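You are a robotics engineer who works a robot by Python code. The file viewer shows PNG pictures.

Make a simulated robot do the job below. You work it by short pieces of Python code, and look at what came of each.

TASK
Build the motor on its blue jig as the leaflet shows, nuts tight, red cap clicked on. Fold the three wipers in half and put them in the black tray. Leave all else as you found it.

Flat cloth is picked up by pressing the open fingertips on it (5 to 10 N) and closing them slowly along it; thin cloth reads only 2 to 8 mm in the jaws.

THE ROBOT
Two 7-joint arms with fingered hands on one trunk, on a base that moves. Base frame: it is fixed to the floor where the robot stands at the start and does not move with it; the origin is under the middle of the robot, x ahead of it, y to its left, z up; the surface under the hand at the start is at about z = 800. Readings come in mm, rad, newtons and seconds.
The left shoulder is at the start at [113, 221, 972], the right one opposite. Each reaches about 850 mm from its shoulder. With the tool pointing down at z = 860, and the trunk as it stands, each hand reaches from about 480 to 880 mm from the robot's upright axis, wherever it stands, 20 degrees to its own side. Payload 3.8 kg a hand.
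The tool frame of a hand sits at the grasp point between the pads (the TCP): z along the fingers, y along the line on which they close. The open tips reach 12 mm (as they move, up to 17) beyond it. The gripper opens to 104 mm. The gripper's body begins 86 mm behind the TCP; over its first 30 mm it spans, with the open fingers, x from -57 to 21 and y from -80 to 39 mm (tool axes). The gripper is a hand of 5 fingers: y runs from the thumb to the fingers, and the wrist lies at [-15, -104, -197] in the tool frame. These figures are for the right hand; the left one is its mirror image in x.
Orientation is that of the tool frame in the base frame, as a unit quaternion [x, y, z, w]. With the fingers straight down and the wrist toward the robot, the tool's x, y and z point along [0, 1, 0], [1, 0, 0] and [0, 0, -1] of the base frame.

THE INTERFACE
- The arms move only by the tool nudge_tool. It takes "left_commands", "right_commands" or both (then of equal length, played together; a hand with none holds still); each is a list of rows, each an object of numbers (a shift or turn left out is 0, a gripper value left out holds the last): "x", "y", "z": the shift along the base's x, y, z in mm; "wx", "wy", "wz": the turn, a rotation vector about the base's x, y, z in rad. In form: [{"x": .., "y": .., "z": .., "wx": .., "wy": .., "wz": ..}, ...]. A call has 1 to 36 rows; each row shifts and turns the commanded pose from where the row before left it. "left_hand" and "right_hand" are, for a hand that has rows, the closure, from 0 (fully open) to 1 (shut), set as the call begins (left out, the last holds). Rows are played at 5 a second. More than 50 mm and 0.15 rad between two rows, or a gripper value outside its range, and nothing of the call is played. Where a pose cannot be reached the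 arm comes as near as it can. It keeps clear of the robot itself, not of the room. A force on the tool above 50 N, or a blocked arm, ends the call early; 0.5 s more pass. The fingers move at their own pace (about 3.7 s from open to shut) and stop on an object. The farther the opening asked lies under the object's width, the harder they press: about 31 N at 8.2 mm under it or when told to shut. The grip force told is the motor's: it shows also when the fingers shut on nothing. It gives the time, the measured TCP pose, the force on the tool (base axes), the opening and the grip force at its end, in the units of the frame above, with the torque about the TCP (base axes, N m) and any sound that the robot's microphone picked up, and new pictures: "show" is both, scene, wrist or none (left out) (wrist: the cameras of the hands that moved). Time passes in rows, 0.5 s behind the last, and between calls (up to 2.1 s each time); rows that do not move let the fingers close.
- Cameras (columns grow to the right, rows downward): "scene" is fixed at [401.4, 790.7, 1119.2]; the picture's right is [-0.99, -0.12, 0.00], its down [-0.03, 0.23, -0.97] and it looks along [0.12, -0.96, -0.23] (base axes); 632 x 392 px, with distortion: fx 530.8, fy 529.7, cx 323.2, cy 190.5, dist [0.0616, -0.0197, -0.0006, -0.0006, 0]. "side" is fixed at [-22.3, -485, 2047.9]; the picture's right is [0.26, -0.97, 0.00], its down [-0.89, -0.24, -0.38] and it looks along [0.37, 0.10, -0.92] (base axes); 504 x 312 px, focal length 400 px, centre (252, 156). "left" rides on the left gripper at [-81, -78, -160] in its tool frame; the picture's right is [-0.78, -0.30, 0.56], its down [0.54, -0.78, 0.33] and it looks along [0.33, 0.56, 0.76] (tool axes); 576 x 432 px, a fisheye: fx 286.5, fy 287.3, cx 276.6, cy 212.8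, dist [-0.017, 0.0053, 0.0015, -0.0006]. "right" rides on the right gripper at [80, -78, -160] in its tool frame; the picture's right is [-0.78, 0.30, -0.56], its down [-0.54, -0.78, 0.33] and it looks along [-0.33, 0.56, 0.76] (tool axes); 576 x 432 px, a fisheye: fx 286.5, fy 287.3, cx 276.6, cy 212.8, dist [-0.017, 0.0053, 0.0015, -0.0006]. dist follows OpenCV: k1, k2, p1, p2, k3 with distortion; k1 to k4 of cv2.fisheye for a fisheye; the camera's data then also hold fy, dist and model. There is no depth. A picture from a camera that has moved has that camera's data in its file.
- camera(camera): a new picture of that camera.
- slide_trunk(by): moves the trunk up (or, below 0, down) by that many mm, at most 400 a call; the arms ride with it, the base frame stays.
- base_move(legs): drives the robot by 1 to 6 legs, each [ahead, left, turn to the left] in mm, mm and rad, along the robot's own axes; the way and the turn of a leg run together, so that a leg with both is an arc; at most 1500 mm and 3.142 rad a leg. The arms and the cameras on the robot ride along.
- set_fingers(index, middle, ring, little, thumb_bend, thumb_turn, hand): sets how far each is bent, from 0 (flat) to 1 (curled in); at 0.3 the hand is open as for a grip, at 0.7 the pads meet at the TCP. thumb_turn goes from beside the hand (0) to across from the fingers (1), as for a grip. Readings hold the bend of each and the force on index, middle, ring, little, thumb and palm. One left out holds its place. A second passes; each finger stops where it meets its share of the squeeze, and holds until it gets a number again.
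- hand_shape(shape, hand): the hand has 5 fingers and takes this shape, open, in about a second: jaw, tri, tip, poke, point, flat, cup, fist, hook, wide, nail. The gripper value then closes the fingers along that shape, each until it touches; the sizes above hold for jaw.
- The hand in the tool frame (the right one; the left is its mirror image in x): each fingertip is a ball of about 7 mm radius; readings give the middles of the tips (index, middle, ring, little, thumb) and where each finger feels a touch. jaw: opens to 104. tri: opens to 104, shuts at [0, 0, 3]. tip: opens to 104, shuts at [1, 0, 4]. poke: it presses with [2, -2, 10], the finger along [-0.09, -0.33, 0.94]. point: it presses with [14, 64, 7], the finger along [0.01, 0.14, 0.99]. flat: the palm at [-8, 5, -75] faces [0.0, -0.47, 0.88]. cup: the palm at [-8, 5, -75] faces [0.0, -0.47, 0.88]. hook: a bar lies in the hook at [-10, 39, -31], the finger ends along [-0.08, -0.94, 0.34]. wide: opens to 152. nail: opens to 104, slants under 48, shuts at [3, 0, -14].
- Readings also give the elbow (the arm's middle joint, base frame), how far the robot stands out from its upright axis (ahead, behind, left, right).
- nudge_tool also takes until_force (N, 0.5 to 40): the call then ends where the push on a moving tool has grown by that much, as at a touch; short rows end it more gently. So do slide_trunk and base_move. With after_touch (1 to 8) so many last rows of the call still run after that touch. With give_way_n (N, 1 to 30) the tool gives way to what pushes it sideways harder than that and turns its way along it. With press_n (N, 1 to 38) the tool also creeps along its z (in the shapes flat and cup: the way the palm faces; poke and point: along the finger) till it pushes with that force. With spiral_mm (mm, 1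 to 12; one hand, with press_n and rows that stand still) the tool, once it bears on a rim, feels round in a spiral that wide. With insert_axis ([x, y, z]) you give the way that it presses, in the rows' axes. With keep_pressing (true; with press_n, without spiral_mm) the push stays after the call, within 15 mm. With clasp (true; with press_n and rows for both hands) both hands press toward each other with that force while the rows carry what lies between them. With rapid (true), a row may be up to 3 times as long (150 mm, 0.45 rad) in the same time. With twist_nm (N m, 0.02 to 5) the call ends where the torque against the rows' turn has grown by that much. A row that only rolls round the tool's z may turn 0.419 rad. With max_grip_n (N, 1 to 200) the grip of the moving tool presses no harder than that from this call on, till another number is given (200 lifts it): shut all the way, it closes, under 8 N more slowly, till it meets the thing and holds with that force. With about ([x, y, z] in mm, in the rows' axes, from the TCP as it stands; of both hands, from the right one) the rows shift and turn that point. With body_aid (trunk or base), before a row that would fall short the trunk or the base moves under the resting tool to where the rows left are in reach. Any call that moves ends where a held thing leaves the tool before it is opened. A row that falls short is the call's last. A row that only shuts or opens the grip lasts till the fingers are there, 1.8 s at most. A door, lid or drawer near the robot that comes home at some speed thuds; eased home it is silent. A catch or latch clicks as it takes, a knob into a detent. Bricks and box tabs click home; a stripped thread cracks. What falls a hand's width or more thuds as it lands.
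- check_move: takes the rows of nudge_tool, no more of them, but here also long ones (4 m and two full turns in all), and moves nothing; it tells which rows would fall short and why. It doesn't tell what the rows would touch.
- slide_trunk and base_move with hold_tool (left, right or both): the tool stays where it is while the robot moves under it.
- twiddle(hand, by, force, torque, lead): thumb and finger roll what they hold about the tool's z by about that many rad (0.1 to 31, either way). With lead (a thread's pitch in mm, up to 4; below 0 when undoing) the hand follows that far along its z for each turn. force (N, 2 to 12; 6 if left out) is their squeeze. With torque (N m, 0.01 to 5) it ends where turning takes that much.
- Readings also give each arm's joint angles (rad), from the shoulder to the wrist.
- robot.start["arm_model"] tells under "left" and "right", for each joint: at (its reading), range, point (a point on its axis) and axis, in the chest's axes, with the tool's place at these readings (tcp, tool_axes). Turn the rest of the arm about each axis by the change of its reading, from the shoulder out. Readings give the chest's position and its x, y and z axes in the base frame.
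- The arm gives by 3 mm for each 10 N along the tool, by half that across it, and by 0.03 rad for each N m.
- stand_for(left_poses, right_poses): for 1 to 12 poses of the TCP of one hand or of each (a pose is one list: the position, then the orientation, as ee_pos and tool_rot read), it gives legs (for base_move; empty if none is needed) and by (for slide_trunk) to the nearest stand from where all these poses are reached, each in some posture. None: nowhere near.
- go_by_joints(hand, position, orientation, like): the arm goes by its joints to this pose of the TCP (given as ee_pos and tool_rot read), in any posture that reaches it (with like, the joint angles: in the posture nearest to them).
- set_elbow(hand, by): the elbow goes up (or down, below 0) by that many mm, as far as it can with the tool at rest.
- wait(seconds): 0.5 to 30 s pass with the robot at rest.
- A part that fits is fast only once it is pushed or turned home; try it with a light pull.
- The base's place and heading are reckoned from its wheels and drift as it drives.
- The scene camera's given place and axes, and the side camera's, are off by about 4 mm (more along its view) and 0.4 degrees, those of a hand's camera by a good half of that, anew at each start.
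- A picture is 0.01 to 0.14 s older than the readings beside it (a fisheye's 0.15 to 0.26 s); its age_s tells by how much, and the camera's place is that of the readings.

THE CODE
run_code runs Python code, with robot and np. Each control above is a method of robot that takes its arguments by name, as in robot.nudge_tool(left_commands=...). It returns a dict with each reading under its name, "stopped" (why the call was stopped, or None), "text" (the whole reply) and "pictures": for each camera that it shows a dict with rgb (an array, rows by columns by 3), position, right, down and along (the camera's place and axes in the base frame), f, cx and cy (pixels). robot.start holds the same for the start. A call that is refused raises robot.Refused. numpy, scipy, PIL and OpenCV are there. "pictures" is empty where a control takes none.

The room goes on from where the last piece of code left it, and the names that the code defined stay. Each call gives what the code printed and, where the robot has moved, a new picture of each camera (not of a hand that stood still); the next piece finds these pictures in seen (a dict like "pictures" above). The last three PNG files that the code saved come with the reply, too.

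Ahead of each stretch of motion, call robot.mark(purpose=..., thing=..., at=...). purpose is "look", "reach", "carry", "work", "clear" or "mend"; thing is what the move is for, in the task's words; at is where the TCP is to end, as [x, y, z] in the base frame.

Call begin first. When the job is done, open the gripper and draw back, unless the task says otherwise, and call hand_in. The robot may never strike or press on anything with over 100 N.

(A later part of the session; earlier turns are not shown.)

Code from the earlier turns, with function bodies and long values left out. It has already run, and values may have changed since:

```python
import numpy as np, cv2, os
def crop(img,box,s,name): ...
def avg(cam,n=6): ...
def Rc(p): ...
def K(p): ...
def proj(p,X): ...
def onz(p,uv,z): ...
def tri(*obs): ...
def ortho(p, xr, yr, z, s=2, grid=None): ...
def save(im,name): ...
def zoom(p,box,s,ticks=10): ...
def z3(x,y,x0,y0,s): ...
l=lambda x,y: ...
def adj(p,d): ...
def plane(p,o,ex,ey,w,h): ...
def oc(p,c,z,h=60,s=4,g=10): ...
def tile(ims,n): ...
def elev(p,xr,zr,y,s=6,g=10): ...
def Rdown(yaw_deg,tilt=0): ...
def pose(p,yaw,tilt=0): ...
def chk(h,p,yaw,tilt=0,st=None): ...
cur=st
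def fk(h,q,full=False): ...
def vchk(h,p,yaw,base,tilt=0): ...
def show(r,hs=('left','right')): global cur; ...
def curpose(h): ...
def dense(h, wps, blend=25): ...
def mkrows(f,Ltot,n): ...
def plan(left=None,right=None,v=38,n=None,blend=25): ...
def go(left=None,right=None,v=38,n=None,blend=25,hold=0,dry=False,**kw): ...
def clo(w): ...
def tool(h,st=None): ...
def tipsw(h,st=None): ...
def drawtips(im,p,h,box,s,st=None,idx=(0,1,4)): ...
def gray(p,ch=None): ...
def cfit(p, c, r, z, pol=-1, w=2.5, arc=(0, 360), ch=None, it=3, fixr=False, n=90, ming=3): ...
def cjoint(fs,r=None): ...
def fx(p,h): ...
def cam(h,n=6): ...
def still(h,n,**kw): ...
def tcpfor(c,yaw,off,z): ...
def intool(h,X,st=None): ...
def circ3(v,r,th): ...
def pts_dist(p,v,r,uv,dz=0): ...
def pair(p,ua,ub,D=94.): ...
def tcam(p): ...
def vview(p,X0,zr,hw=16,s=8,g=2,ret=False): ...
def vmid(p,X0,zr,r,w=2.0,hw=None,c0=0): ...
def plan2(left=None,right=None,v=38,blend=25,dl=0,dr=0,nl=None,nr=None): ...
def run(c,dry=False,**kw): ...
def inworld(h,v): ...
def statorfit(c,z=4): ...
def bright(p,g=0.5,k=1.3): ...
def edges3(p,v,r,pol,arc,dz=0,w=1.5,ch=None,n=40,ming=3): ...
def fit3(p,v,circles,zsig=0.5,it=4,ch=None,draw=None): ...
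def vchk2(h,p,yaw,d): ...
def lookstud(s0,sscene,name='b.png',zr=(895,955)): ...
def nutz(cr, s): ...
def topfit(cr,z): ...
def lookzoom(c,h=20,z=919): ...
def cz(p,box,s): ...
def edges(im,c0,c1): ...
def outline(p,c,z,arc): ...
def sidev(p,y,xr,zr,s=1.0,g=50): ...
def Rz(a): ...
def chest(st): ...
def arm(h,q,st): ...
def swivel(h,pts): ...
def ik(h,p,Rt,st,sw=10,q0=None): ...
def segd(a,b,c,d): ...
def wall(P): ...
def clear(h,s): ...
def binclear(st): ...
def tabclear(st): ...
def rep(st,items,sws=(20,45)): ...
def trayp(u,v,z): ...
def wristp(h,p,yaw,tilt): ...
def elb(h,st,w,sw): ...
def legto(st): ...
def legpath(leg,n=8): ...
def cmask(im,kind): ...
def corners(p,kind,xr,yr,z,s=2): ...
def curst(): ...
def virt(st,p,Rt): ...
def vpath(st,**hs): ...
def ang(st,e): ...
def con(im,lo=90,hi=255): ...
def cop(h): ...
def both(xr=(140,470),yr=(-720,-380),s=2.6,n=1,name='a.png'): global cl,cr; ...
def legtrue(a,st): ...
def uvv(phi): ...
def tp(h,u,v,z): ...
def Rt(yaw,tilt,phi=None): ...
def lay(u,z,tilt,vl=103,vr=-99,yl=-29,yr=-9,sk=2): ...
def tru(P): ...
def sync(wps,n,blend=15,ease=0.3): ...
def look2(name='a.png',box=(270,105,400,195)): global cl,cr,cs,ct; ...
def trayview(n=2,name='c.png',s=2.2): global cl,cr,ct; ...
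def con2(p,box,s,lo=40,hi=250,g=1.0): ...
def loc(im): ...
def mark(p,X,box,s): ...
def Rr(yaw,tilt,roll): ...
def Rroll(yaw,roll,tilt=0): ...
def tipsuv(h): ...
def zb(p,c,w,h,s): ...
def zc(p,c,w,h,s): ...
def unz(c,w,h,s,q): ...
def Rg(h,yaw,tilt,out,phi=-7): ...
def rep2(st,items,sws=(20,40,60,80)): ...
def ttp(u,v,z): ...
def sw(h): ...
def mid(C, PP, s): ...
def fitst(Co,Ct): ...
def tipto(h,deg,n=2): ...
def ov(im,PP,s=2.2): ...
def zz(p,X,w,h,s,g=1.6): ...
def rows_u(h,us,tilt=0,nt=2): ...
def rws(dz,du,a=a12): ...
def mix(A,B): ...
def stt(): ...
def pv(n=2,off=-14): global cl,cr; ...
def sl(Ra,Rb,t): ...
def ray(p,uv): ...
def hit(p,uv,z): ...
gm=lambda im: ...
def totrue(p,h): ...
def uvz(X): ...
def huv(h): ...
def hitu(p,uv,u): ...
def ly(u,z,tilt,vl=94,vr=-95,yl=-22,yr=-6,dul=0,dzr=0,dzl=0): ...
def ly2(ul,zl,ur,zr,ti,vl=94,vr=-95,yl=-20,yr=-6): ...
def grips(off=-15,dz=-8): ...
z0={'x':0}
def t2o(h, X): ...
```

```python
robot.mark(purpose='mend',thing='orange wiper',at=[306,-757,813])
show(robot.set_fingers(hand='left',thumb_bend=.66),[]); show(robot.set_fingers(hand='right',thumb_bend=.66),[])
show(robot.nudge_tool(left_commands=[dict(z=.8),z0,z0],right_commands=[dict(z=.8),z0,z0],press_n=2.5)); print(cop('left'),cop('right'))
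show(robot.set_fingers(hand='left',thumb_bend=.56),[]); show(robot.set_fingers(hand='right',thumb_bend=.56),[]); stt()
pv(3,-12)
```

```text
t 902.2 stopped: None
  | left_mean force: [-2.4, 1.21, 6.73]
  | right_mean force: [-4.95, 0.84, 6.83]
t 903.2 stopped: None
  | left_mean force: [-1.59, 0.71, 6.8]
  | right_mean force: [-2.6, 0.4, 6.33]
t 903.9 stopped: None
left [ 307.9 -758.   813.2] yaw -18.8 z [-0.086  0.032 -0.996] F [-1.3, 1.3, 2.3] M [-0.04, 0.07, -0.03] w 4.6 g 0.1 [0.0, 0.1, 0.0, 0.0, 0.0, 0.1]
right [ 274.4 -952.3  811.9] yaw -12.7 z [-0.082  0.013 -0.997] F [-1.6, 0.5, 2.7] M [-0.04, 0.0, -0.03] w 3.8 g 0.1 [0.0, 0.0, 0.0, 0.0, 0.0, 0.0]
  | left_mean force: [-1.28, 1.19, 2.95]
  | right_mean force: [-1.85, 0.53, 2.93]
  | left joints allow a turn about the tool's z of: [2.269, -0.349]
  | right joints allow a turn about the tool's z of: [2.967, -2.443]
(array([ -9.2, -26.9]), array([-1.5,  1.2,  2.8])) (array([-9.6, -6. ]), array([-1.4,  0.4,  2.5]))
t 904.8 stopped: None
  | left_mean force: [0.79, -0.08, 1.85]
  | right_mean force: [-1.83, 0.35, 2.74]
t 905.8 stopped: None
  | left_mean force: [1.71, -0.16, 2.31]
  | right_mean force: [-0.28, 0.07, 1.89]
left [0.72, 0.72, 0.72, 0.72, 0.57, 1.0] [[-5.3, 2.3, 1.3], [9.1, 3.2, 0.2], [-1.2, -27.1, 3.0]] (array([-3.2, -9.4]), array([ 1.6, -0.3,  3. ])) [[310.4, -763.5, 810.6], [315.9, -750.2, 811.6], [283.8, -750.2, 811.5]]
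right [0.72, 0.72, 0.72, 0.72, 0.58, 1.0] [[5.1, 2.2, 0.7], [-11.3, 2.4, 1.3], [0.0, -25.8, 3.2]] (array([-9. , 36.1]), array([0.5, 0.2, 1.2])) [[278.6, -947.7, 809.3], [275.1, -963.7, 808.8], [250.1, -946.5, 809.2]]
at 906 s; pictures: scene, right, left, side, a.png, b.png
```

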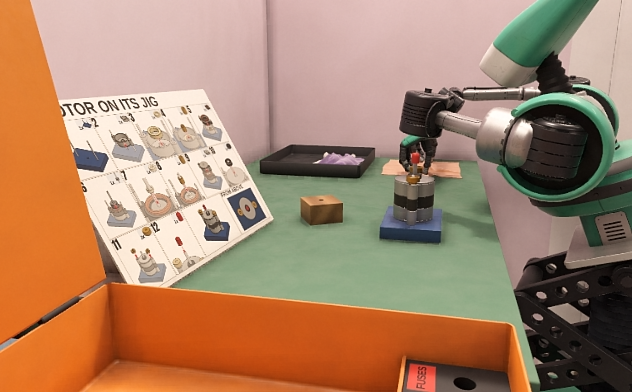

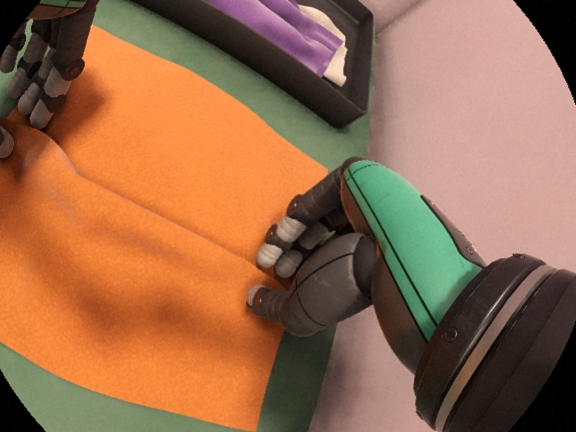

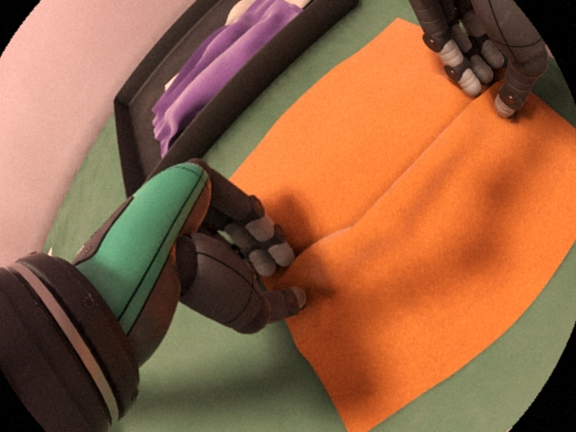

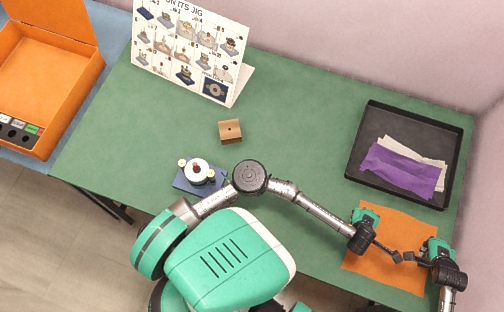

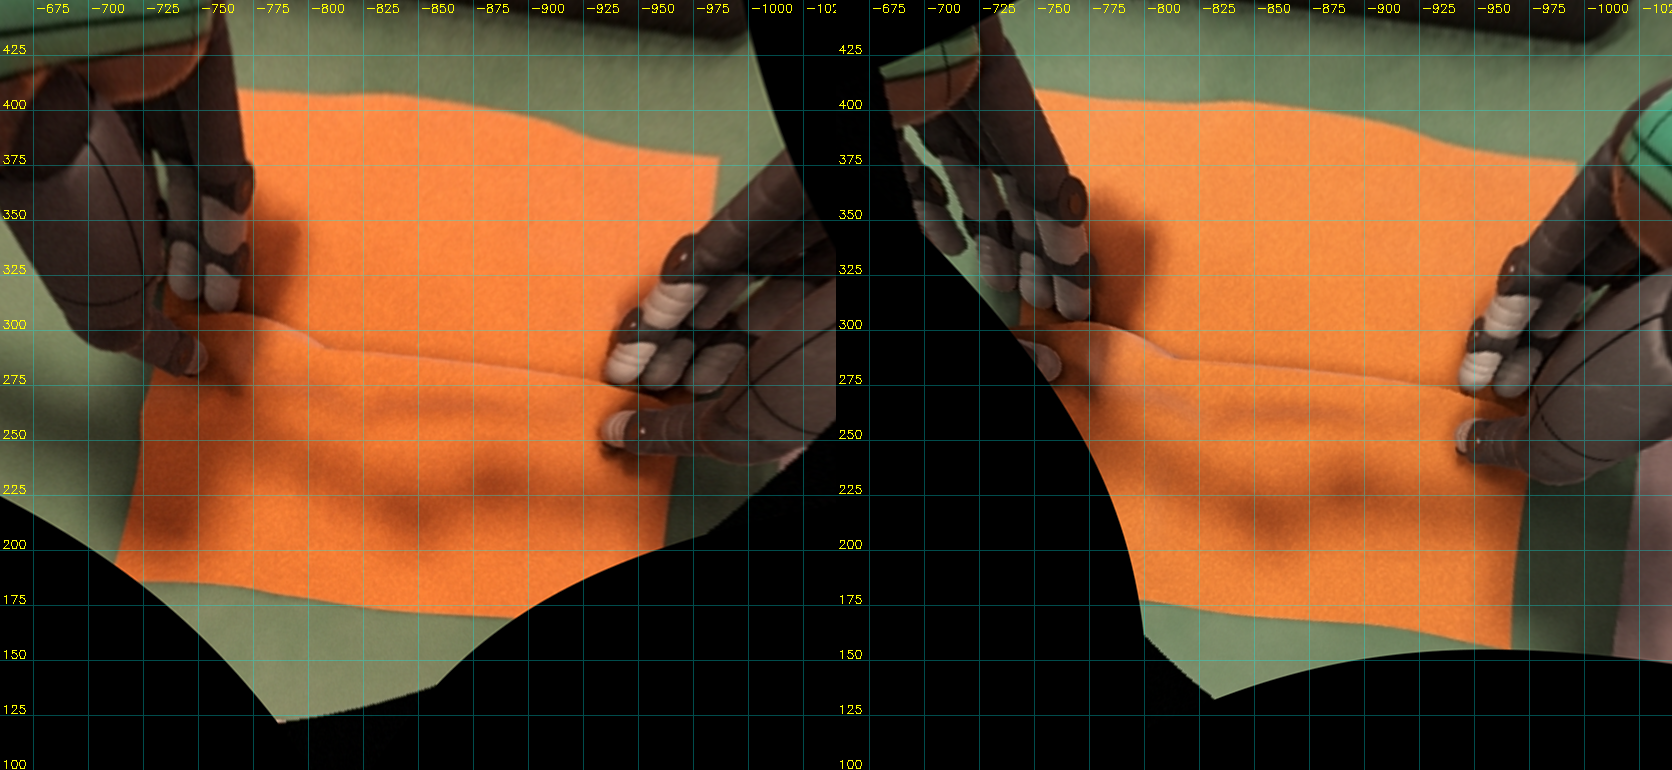

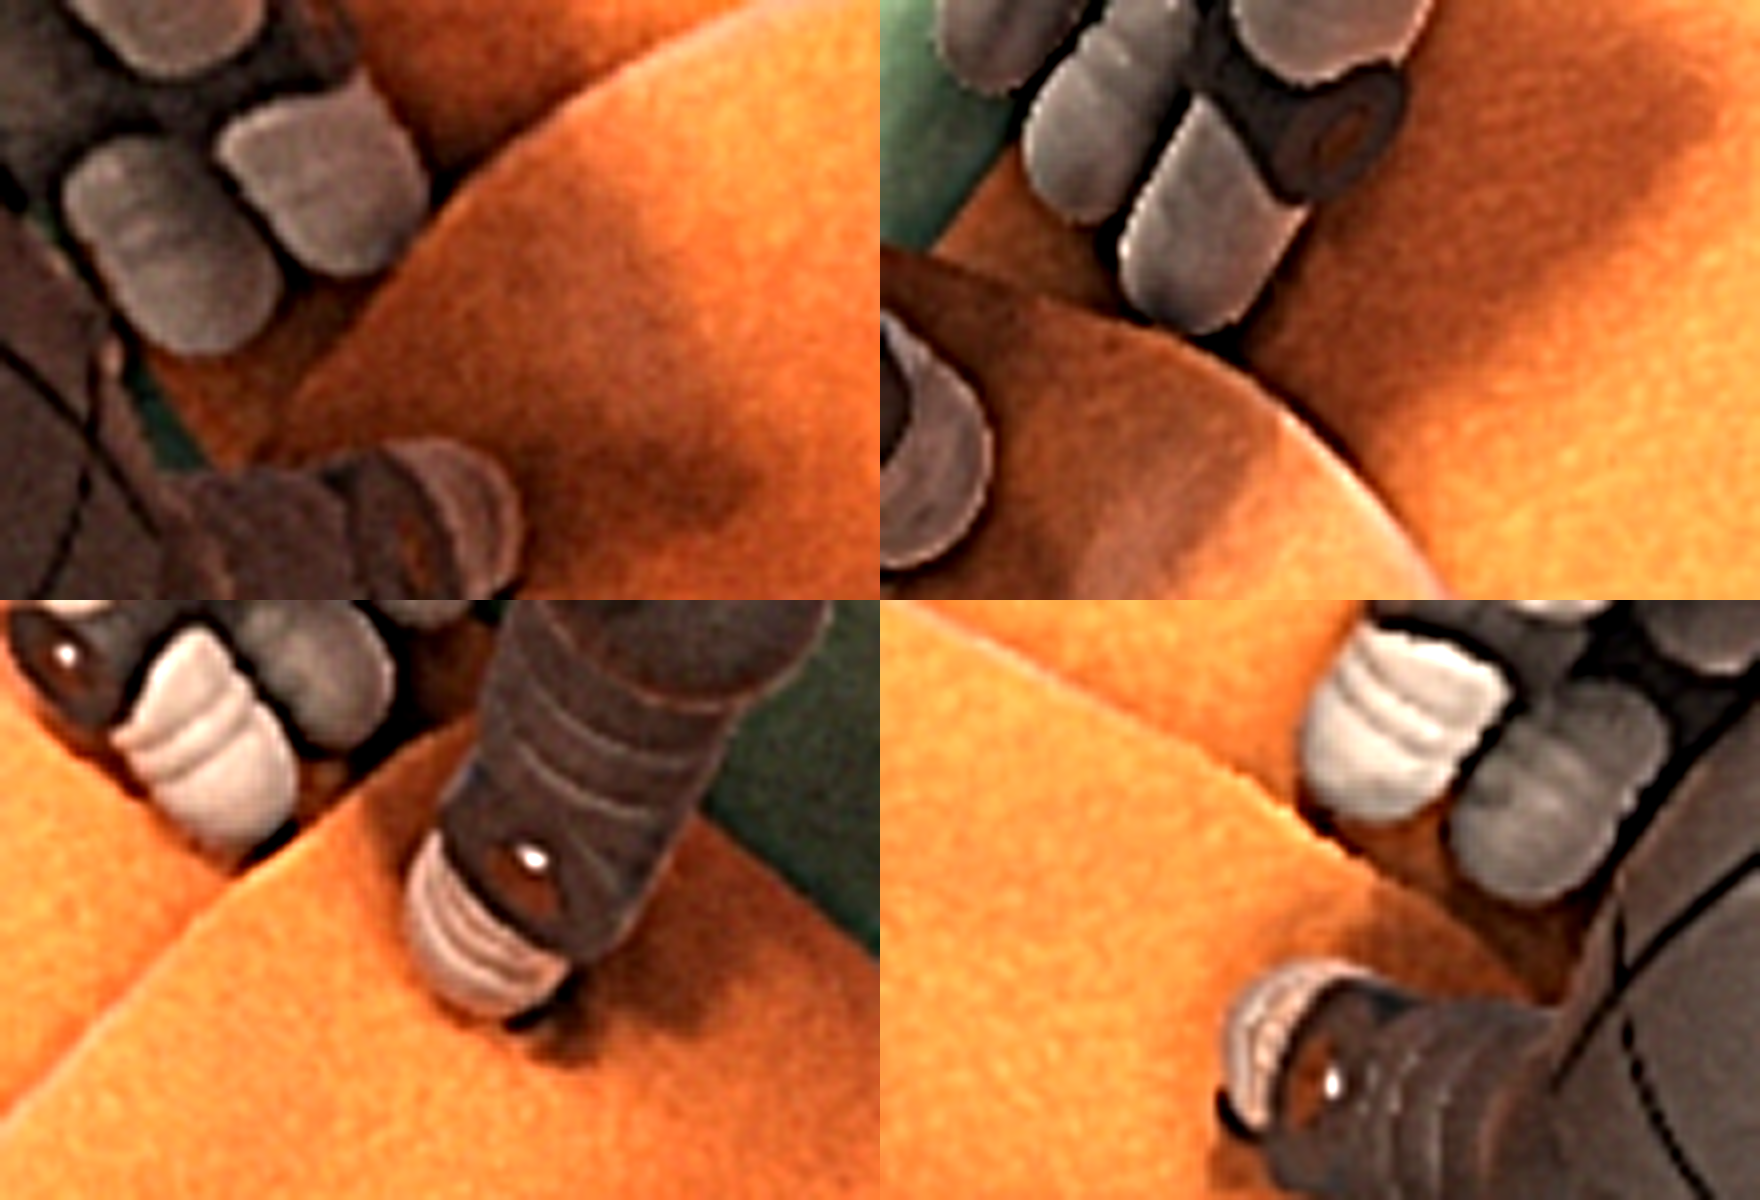

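```python
robot.mark(purpose='work',thing='orange wiper',at=[308,-758,812])
show(robot.nudge_tool(left_commands=[z0]*4,right_commands=tipto('right',-3.0,2)+[z0]*2,press_n=6.5)); print(cop('left'),cop('right'))
show(robot.set_fingers(hand='left',thumb_bend=.745),[]); print(cop('left'),cop('right'))
robot.mark(purpose='mend',thing='orange wiper',at=[274,-952,812])
show(robot.set_fingers(hand='right',index=.60,middle=.60,ring=.60,little=.60),[]); print(cop('left'),cop('right'))
show(robot.nudge_tool(left_commands=[z0]*4,right_commands=tipto('right',-2.0,2)+[z0]*2,press_n=6)); stt()
pv(3,-8)
```

```text
t 907.2 stopped: stopped in row 4 (right hand): the held thing left the tool; the commanded pose is now the measured one
left [ 310.2 -758.5  811.7] yaw -18.7 z [-0.085  0.03  -0.996] F [0.9, 0.2, 0.6] M [-0.01, 0.03, -0.01] w 15.1 g 0.1 [0.1, 0.0, 0.0, 0.0, 0.0, 0.1]
right [ 274.  -952.1  811.4] yaw -12.8 z [-0.037  0.001 -0.999] F [1.2, 0.4, 3.6] M [-0.02, 0.07, -0.05] w 12.1 g 0.1 [0.0, 0.0, 0.1, 0.0, 0.0, 0.1]
  | left_mean force: [2.8, -0.9, 6.54]
  | right_mean force: [0.44, 0.23, 7.34]
  | left joints allow a turn about the tool's z of: [2.269, -0.349]
  | right joints allow a turn about the tool's z of: [2.967, -2.793]
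  | stopped in row 4 (right hand): the held thing left the tool; the commanded pose is now the measured one
(array([ 14.1, -43. ]), array([0.7, 0.1, 1.1])) (array([ -5.8, -25.8]), array([1.4, 0.2, 3.4]))
t 908.5 stopped: None
  | left_mean force: [-1.48, 0.84, 2.44]
  | right_mean force: [1.42, 0.2, 3.26]
(array([  2.5, -24.9]), array([-3.2,  1.4,  4.8])) (array([ -5.8, -25.8]), array([ 1.6, -0. ,  3.4]))
t 910.1 stopped: None
  | left_mean force: [-2.85, 1.46, 4.25]
  | right_mean force: [0.84, 0.27, 3.45]
(array([  4.2, -23.5]), array([-2.6,  1.3,  4.3])) (array([-10.5,   5.3]), array([-1.6,  0.8,  3.5]))
t 911.4 stopped: None
left [ 309.3 -758.2  813.3] yaw -18.7 z [-0.088  0.03  -0.996] F [-1.7, 1.2, 7.4] M [-0.02, 0.11, -0.02] w 0.1 g 0.2 [0.0, 0.0, 0.0, 0.0, 0.1, 0.1]
right [ 273.  -951.2  812.4] yaw -12.7 z [-0.005 -0.004 -1.   ] F [-0.7, -0.1, 7.1] M [-0.02, 0.1, -0.03] w 29.2 g 0.0 [0.0, 0.1, 0.1, 0.1, 0.0, 0.1]
  | left_mean force: [-1.8, 0.33, 7.26]
  | right_mean force: [-0.6, 0.19, 6.85]
  | left joints allow a turn about the tool's z of: [2.269, -0.349]
  | right joints allow a turn about the tool's z of: [2.967, -2.793]
left [0.71, 0.72, 0.72, 0.72, 0.69, 1.0] [[-6.2, 4.9, 2.7], [10.1, 3.9, 1.3], [-1.6, -10.4, 2.9]] (array([ -2.5, -15.1]), array([-1.9,  1.1,  7.9])) [[311.7, -765.6, 810.2], [316.1, -749.8, 811.6], [298.7, -756.3, 811.4]]
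right [0.62, 0.61, 0.6, 0.6, 0.57, 1.0] [[6.1, 18.5, 3.0], [-10.7, 18.8, 3.0], [-0.2, -24.6, 2.6]] (array([ -3.8, -17. ]), array([-0.5, -0.2,  6.9])) [[292.4, -949.3, 809.3], [289.0, -965.8, 809.4], [248.9, -946.0, 809.9]]
at 911 s; pictures: scene, right, left, side, a.png, b.png
```

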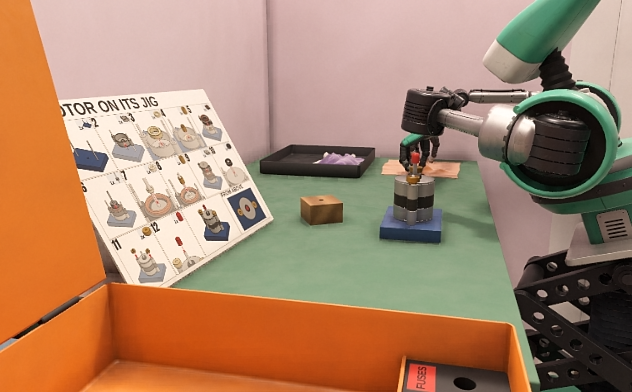

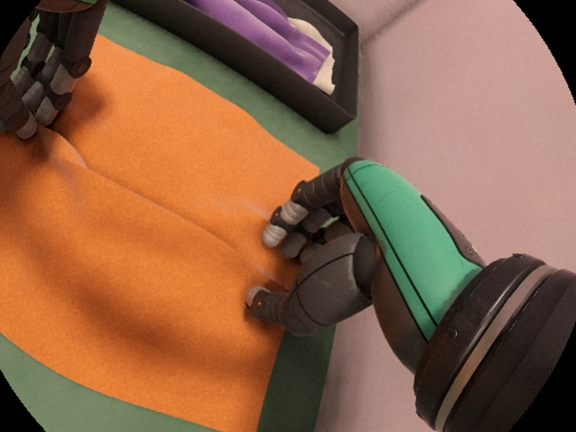

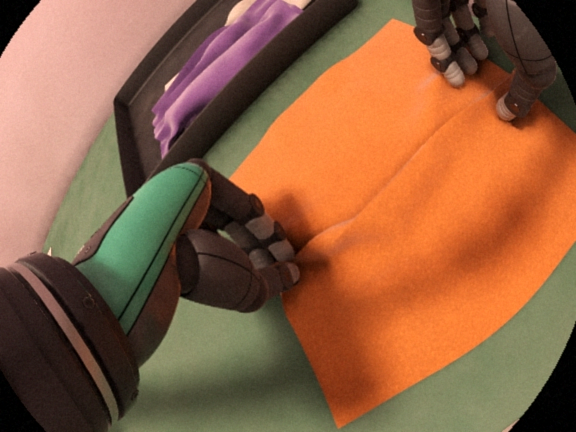

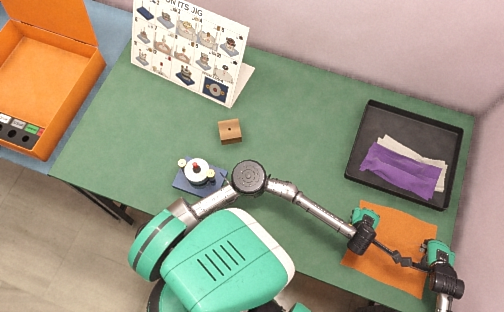

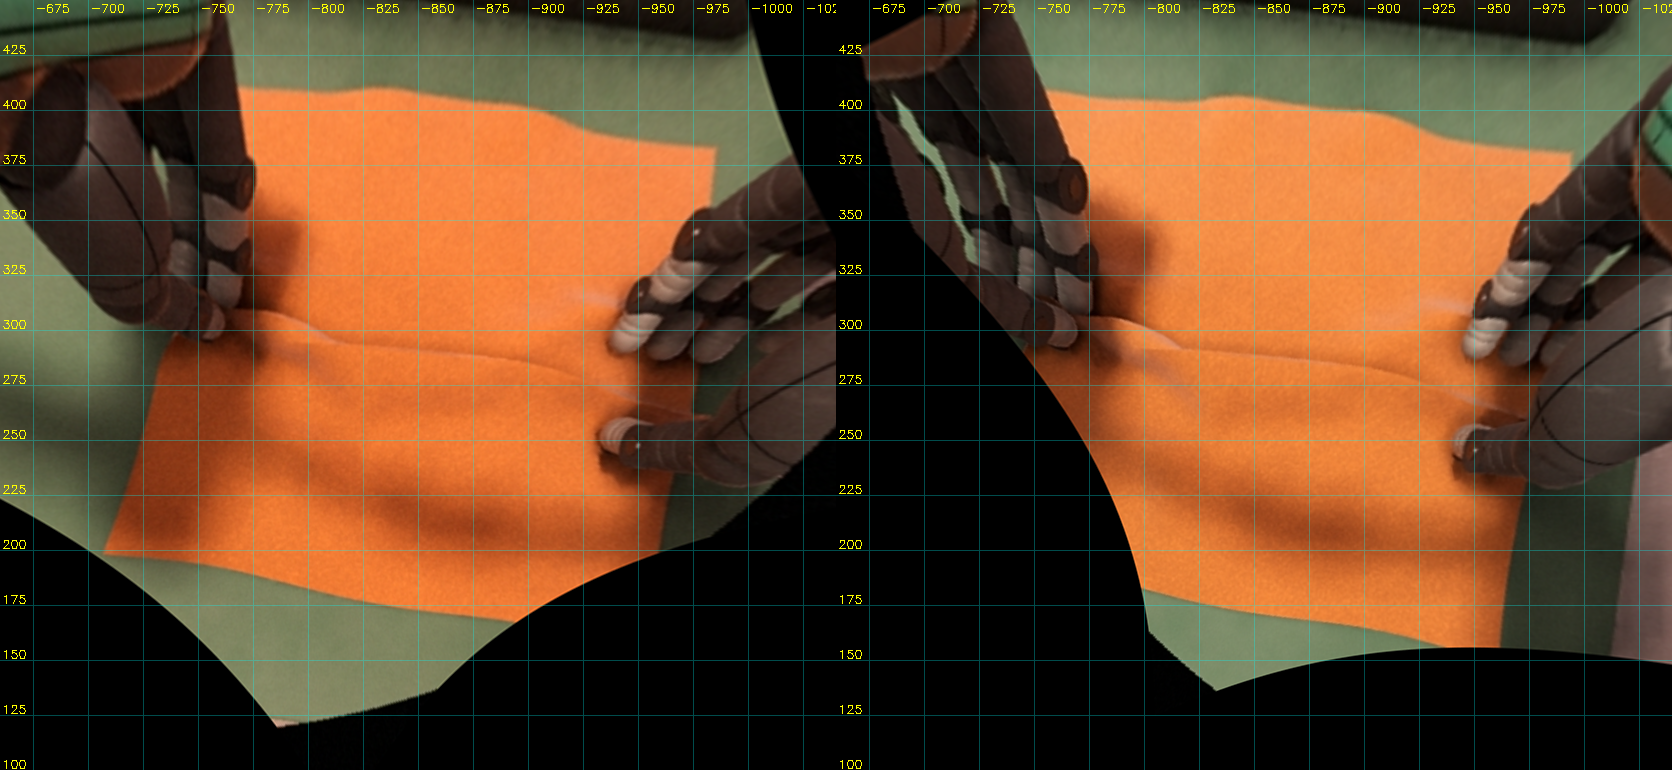

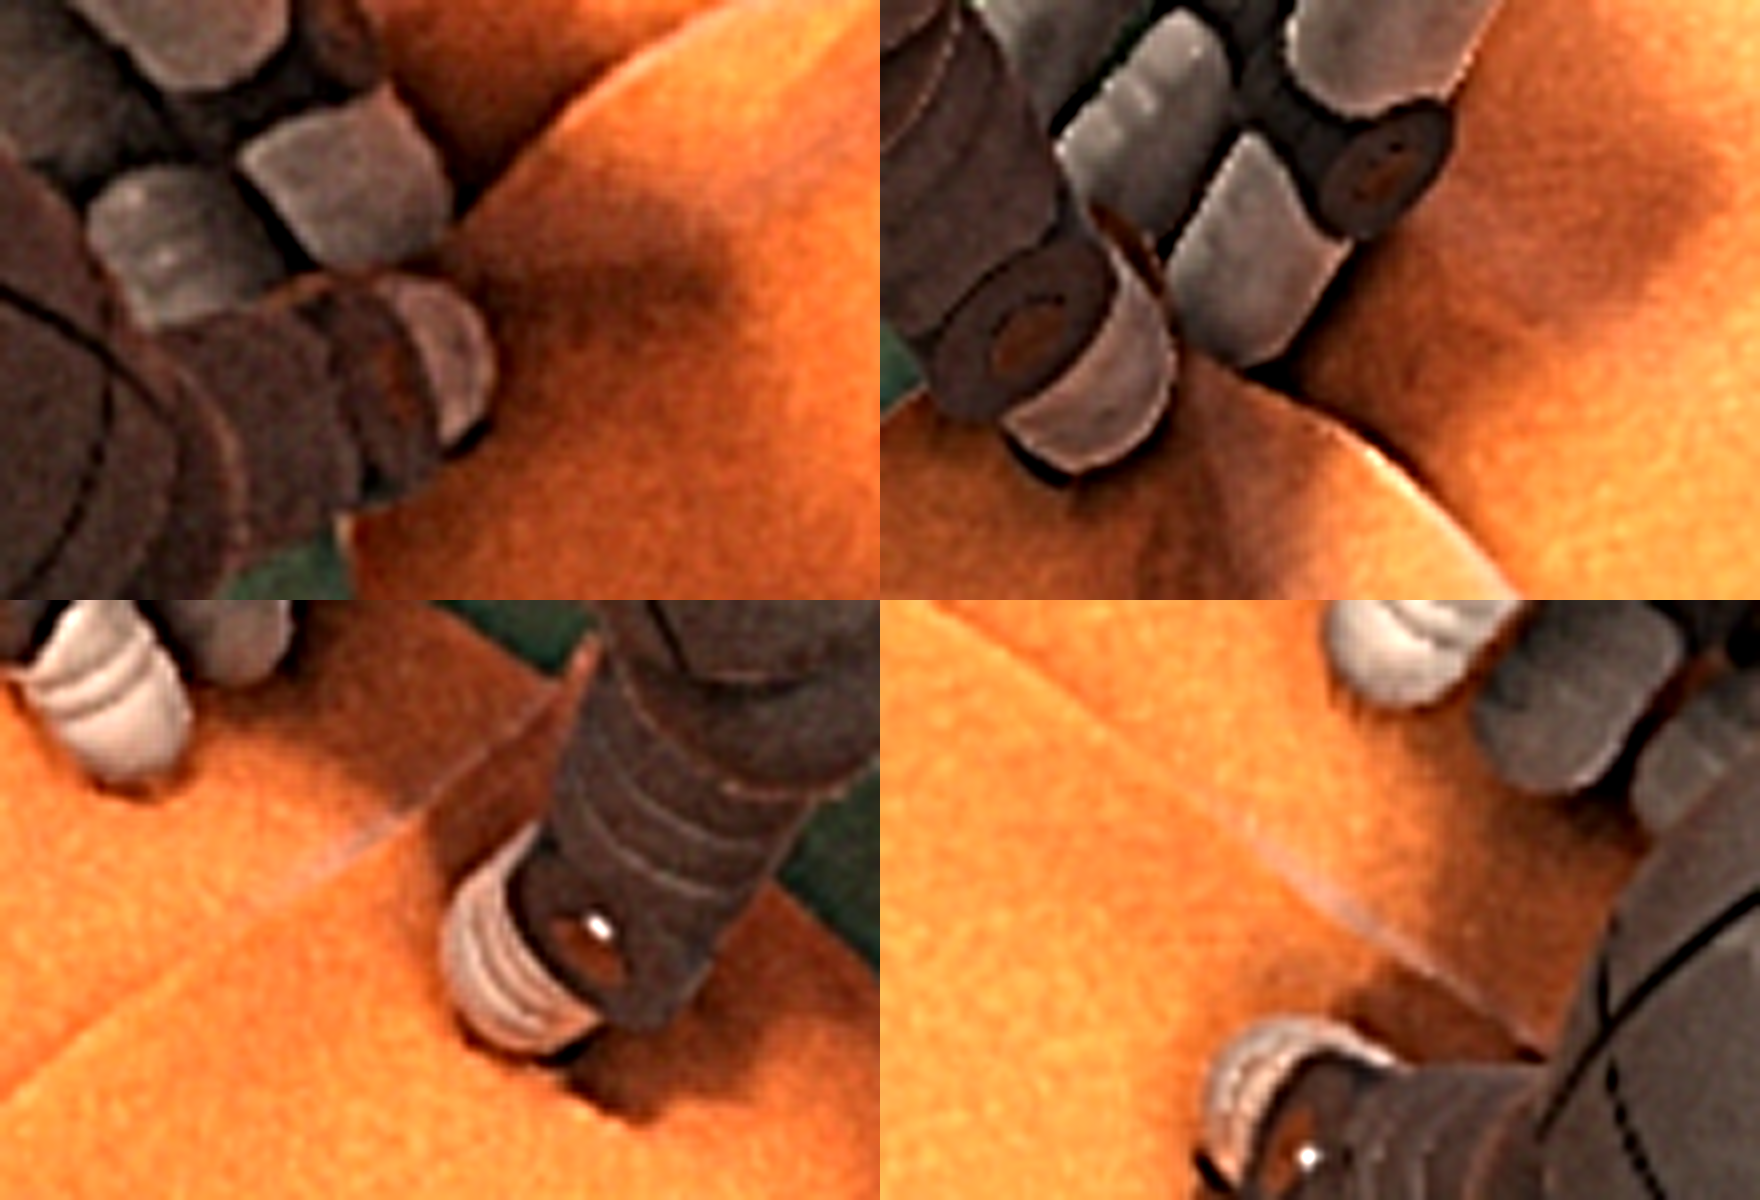

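```python
show(robot.set_fingers(hand='right',index=.42,middle=.42,ring=.42,little=.42),[]); print(cop('right'))
show(robot.nudge_tool(right_commands=[z0]*5,press_n=6),['right']); stt()
pv(3,0)
```

```text
t 912.7 stopped: None
  | left_mean force: [-1.34, 1.08, 6.73]
  | right_mean force: [-2.14, 0.74, 7.01]
(array([-1.7, 12.4]), array([-3.3,  1.2,  6.8]))
t 914.2 stopped: None
right [ 273.5 -951.6  813.2] yaw -12.8 z [ 0.001 -0.004 -1.   ] F [-3.3, 1.6, 6.0] M [-0.06, -0.14, -0.02] w 38.4 g 0.0 [0.0, 0.0, 0.0, 0.0, 0.0, 0.1]
  | left_mean force: [-1.33, 1.02, 6.3]
  | right_mean force: [-3.67, 1.44, 6.39]
  | right joints allow a turn about the tool's z of: [2.967, -2.793]
left [0.71, 0.72, 0.72, 0.72, 0.69, 1.0] [[-6.2, 4.9, 2.7], [10.1, 3.9, 1.3], [-1.6, -10.4, 2.9]] (array([  0.9, -11.3]), array([-1.7,  0.9,  6.7])) [[311.6, -765.6, 810.2], [316.0, -749.8, 811.7], [298.6, -756.3, 811.4]]
right [0.54, 0.43, 0.42, 0.55, 0.52, 1.0] [[4.6, 26.9, 5.5], [-10.5, 41.9, 4.4], [0.1, -24.7, 2.8]] (array([-2.2, 21.7]), array([-3.1,  1.5,  5.8])) [[300.8, -953.1, 807.7], [312.1, -971.1, 808.9], [249.4, -946.1, 810.4]]
at 914 s; pictures: scene, right, side, a.png, b.png
```

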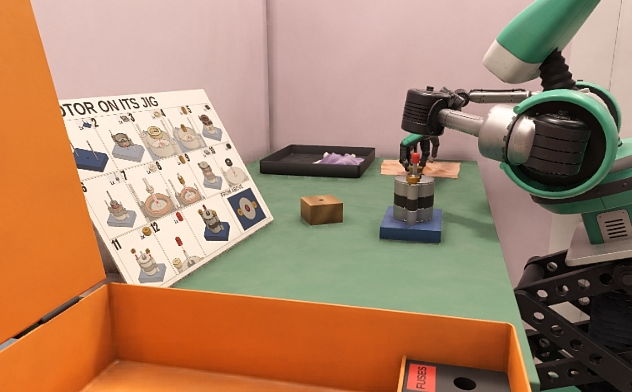

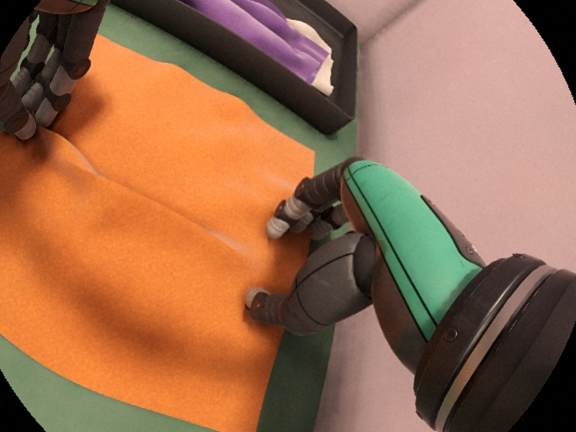

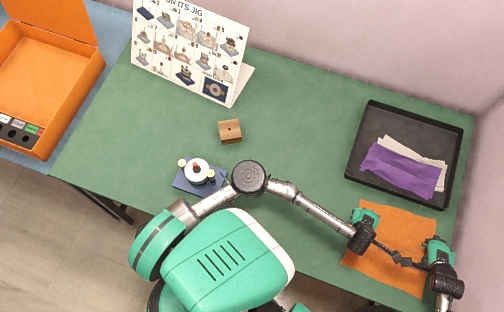

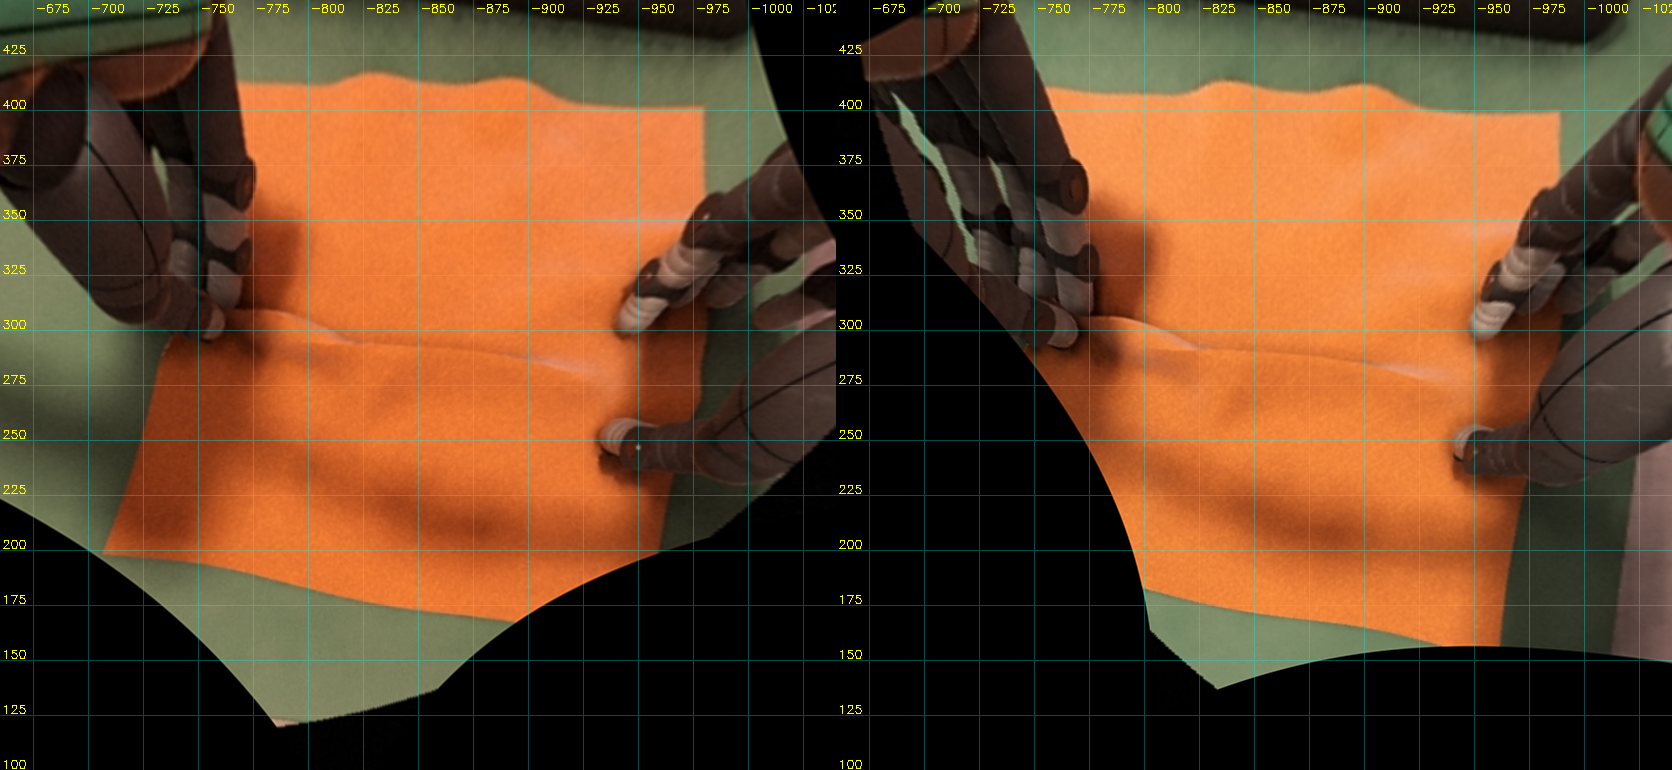

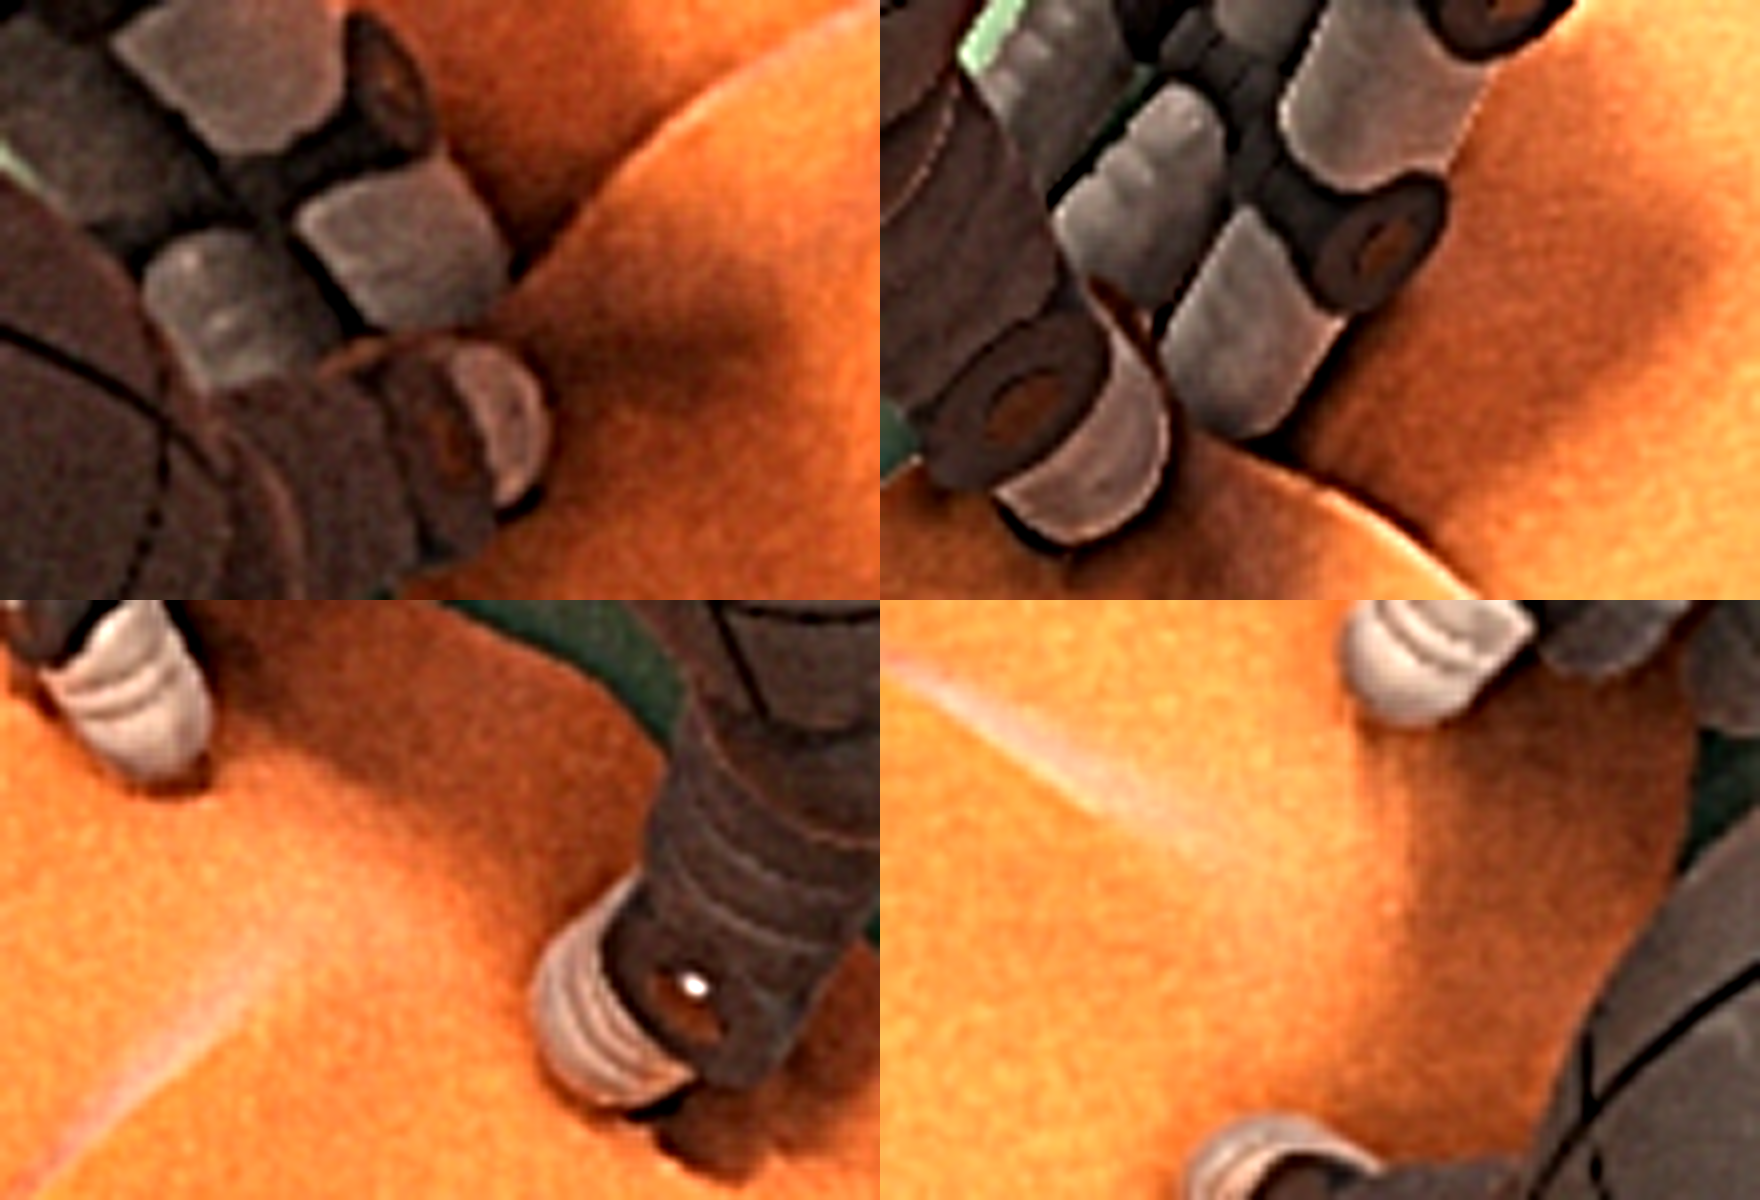

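```python
stt()
```

```text
left [0.71, 0.72, 0.72, 0.72, 0.69, 1.0] [[-6.2, 4.9, 2.7], [10.1, 3.9, 1.3], [-1.6, -10.4, 2.9]] (array([  0.9, -11.3]), array([-1.7,  0.9,  6.7])) [[311.6, -765.6, 810.2], [316.0, -749.8, 811.7], [298.6, -756.3, 811.4]]
right [0.54, 0.43, 0.42, 0.55, 0.52, 1.0] [[4.6, 26.9, 5.5], [-10.5, 41.9, 4.4], [0.1, -24.7, 2.8]] (array([-2.2, 21.7]), array([-3.1,  1.5,  5.8])) [[300.8, -953.1, 807.7], [312.1, -971.1, 808.9], [249.4, -946.1, 810.4]]
at 914 s; pictures: none, as the robot has not moved
```

```python
pv(3)
s_=avg('side',4); save(cv2.resize(s_['rgb'],None,fx=2.5,fy=2.5,interpolation=cv2.INTER_CUBIC),'c.png')
print(cur['text'])
```

```text
clock: 914.2
left_ee_pos: [309.2, -758.2, 813.3]
left_tool_rot: [0.812, 0.582, -0.026, -0.037]
left_force: [-1.5, 1.0, 6.2]
left_mean force: [-1.33, 1.02, 6.3]
left_moment: [-0.01, 0.06, 0.0]
left_width: 0.1
left_finger_force: 0.0
left_shape: fingers
left_bend: [0.71, 0.72, 0.72, 0.72, 0.69, 1.0]
left_finger forces: [0.0, 0.0, 0.0, 0.0, 0.0, 0.0]
left_fingertips: [[-6.2, 4.9, 2.7], [10.1, 3.9, 1.3], [27.3, 3.0, -3.1], [41.0, 5.3, -13.7], [-1.6, -10.4, 2.9]]
left_joint angles: [2.091, -0.248, -1.576, 1.288, 1.169, -1.592, 1.604]
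left_elbow: [324.0, -400.9, 1014.0]
right_ee_pos: [273.5, -951.6, 813.2]
right_tool_rot: [0.781, 0.624, -0.001, 0.002]
right_force: [-3.3, 1.6, 6.0]
right_mean force: [-3.67, 1.44, 6.39]
right_moment: [-0.06, -0.14, -0.02]
right_width: 38.4
right_finger_force: 0.0
right_shape: fingers
right_bend: [0.54, 0.43, 0.42, 0.55, 0.52, 1.0]
right_finger forces: [0.0, 0.0, 0.0, 0.0, 0.0, 0.1]
right_fingertips: [[4.6, 26.9, 5.5], [-10.5, 41.9, 4.4], [-27.8, 44.9, 0.4], [-39.2, 30.3, -12.6], [0.1, -24.7, 2.8]]
right_joint angles: [0.592, 1.696, -0.194, 1.908, 1.592, -0.918, 0.164]
right_elbow: [-154.8, -884.1, 1010.0]
right joints allow a turn about the tool's z of: [2.967, -2.793]
trunk travel left (down, up): [-78.0, 378.0]
robot x, y, heading: [-75.5, -361.8, -0.408]
stands out: [630.0, 390.0, 340.0, 580.0]
chest position: [-9.7, -389.2, 987.9]
chest axes: [[0.8579, -0.3655, -0.3612], [0.3917, 0.9201, -0.0005], [0.3325, -0.141, 0.9325]]
at 914 s; pictures: a.png, b.png, c.png
```

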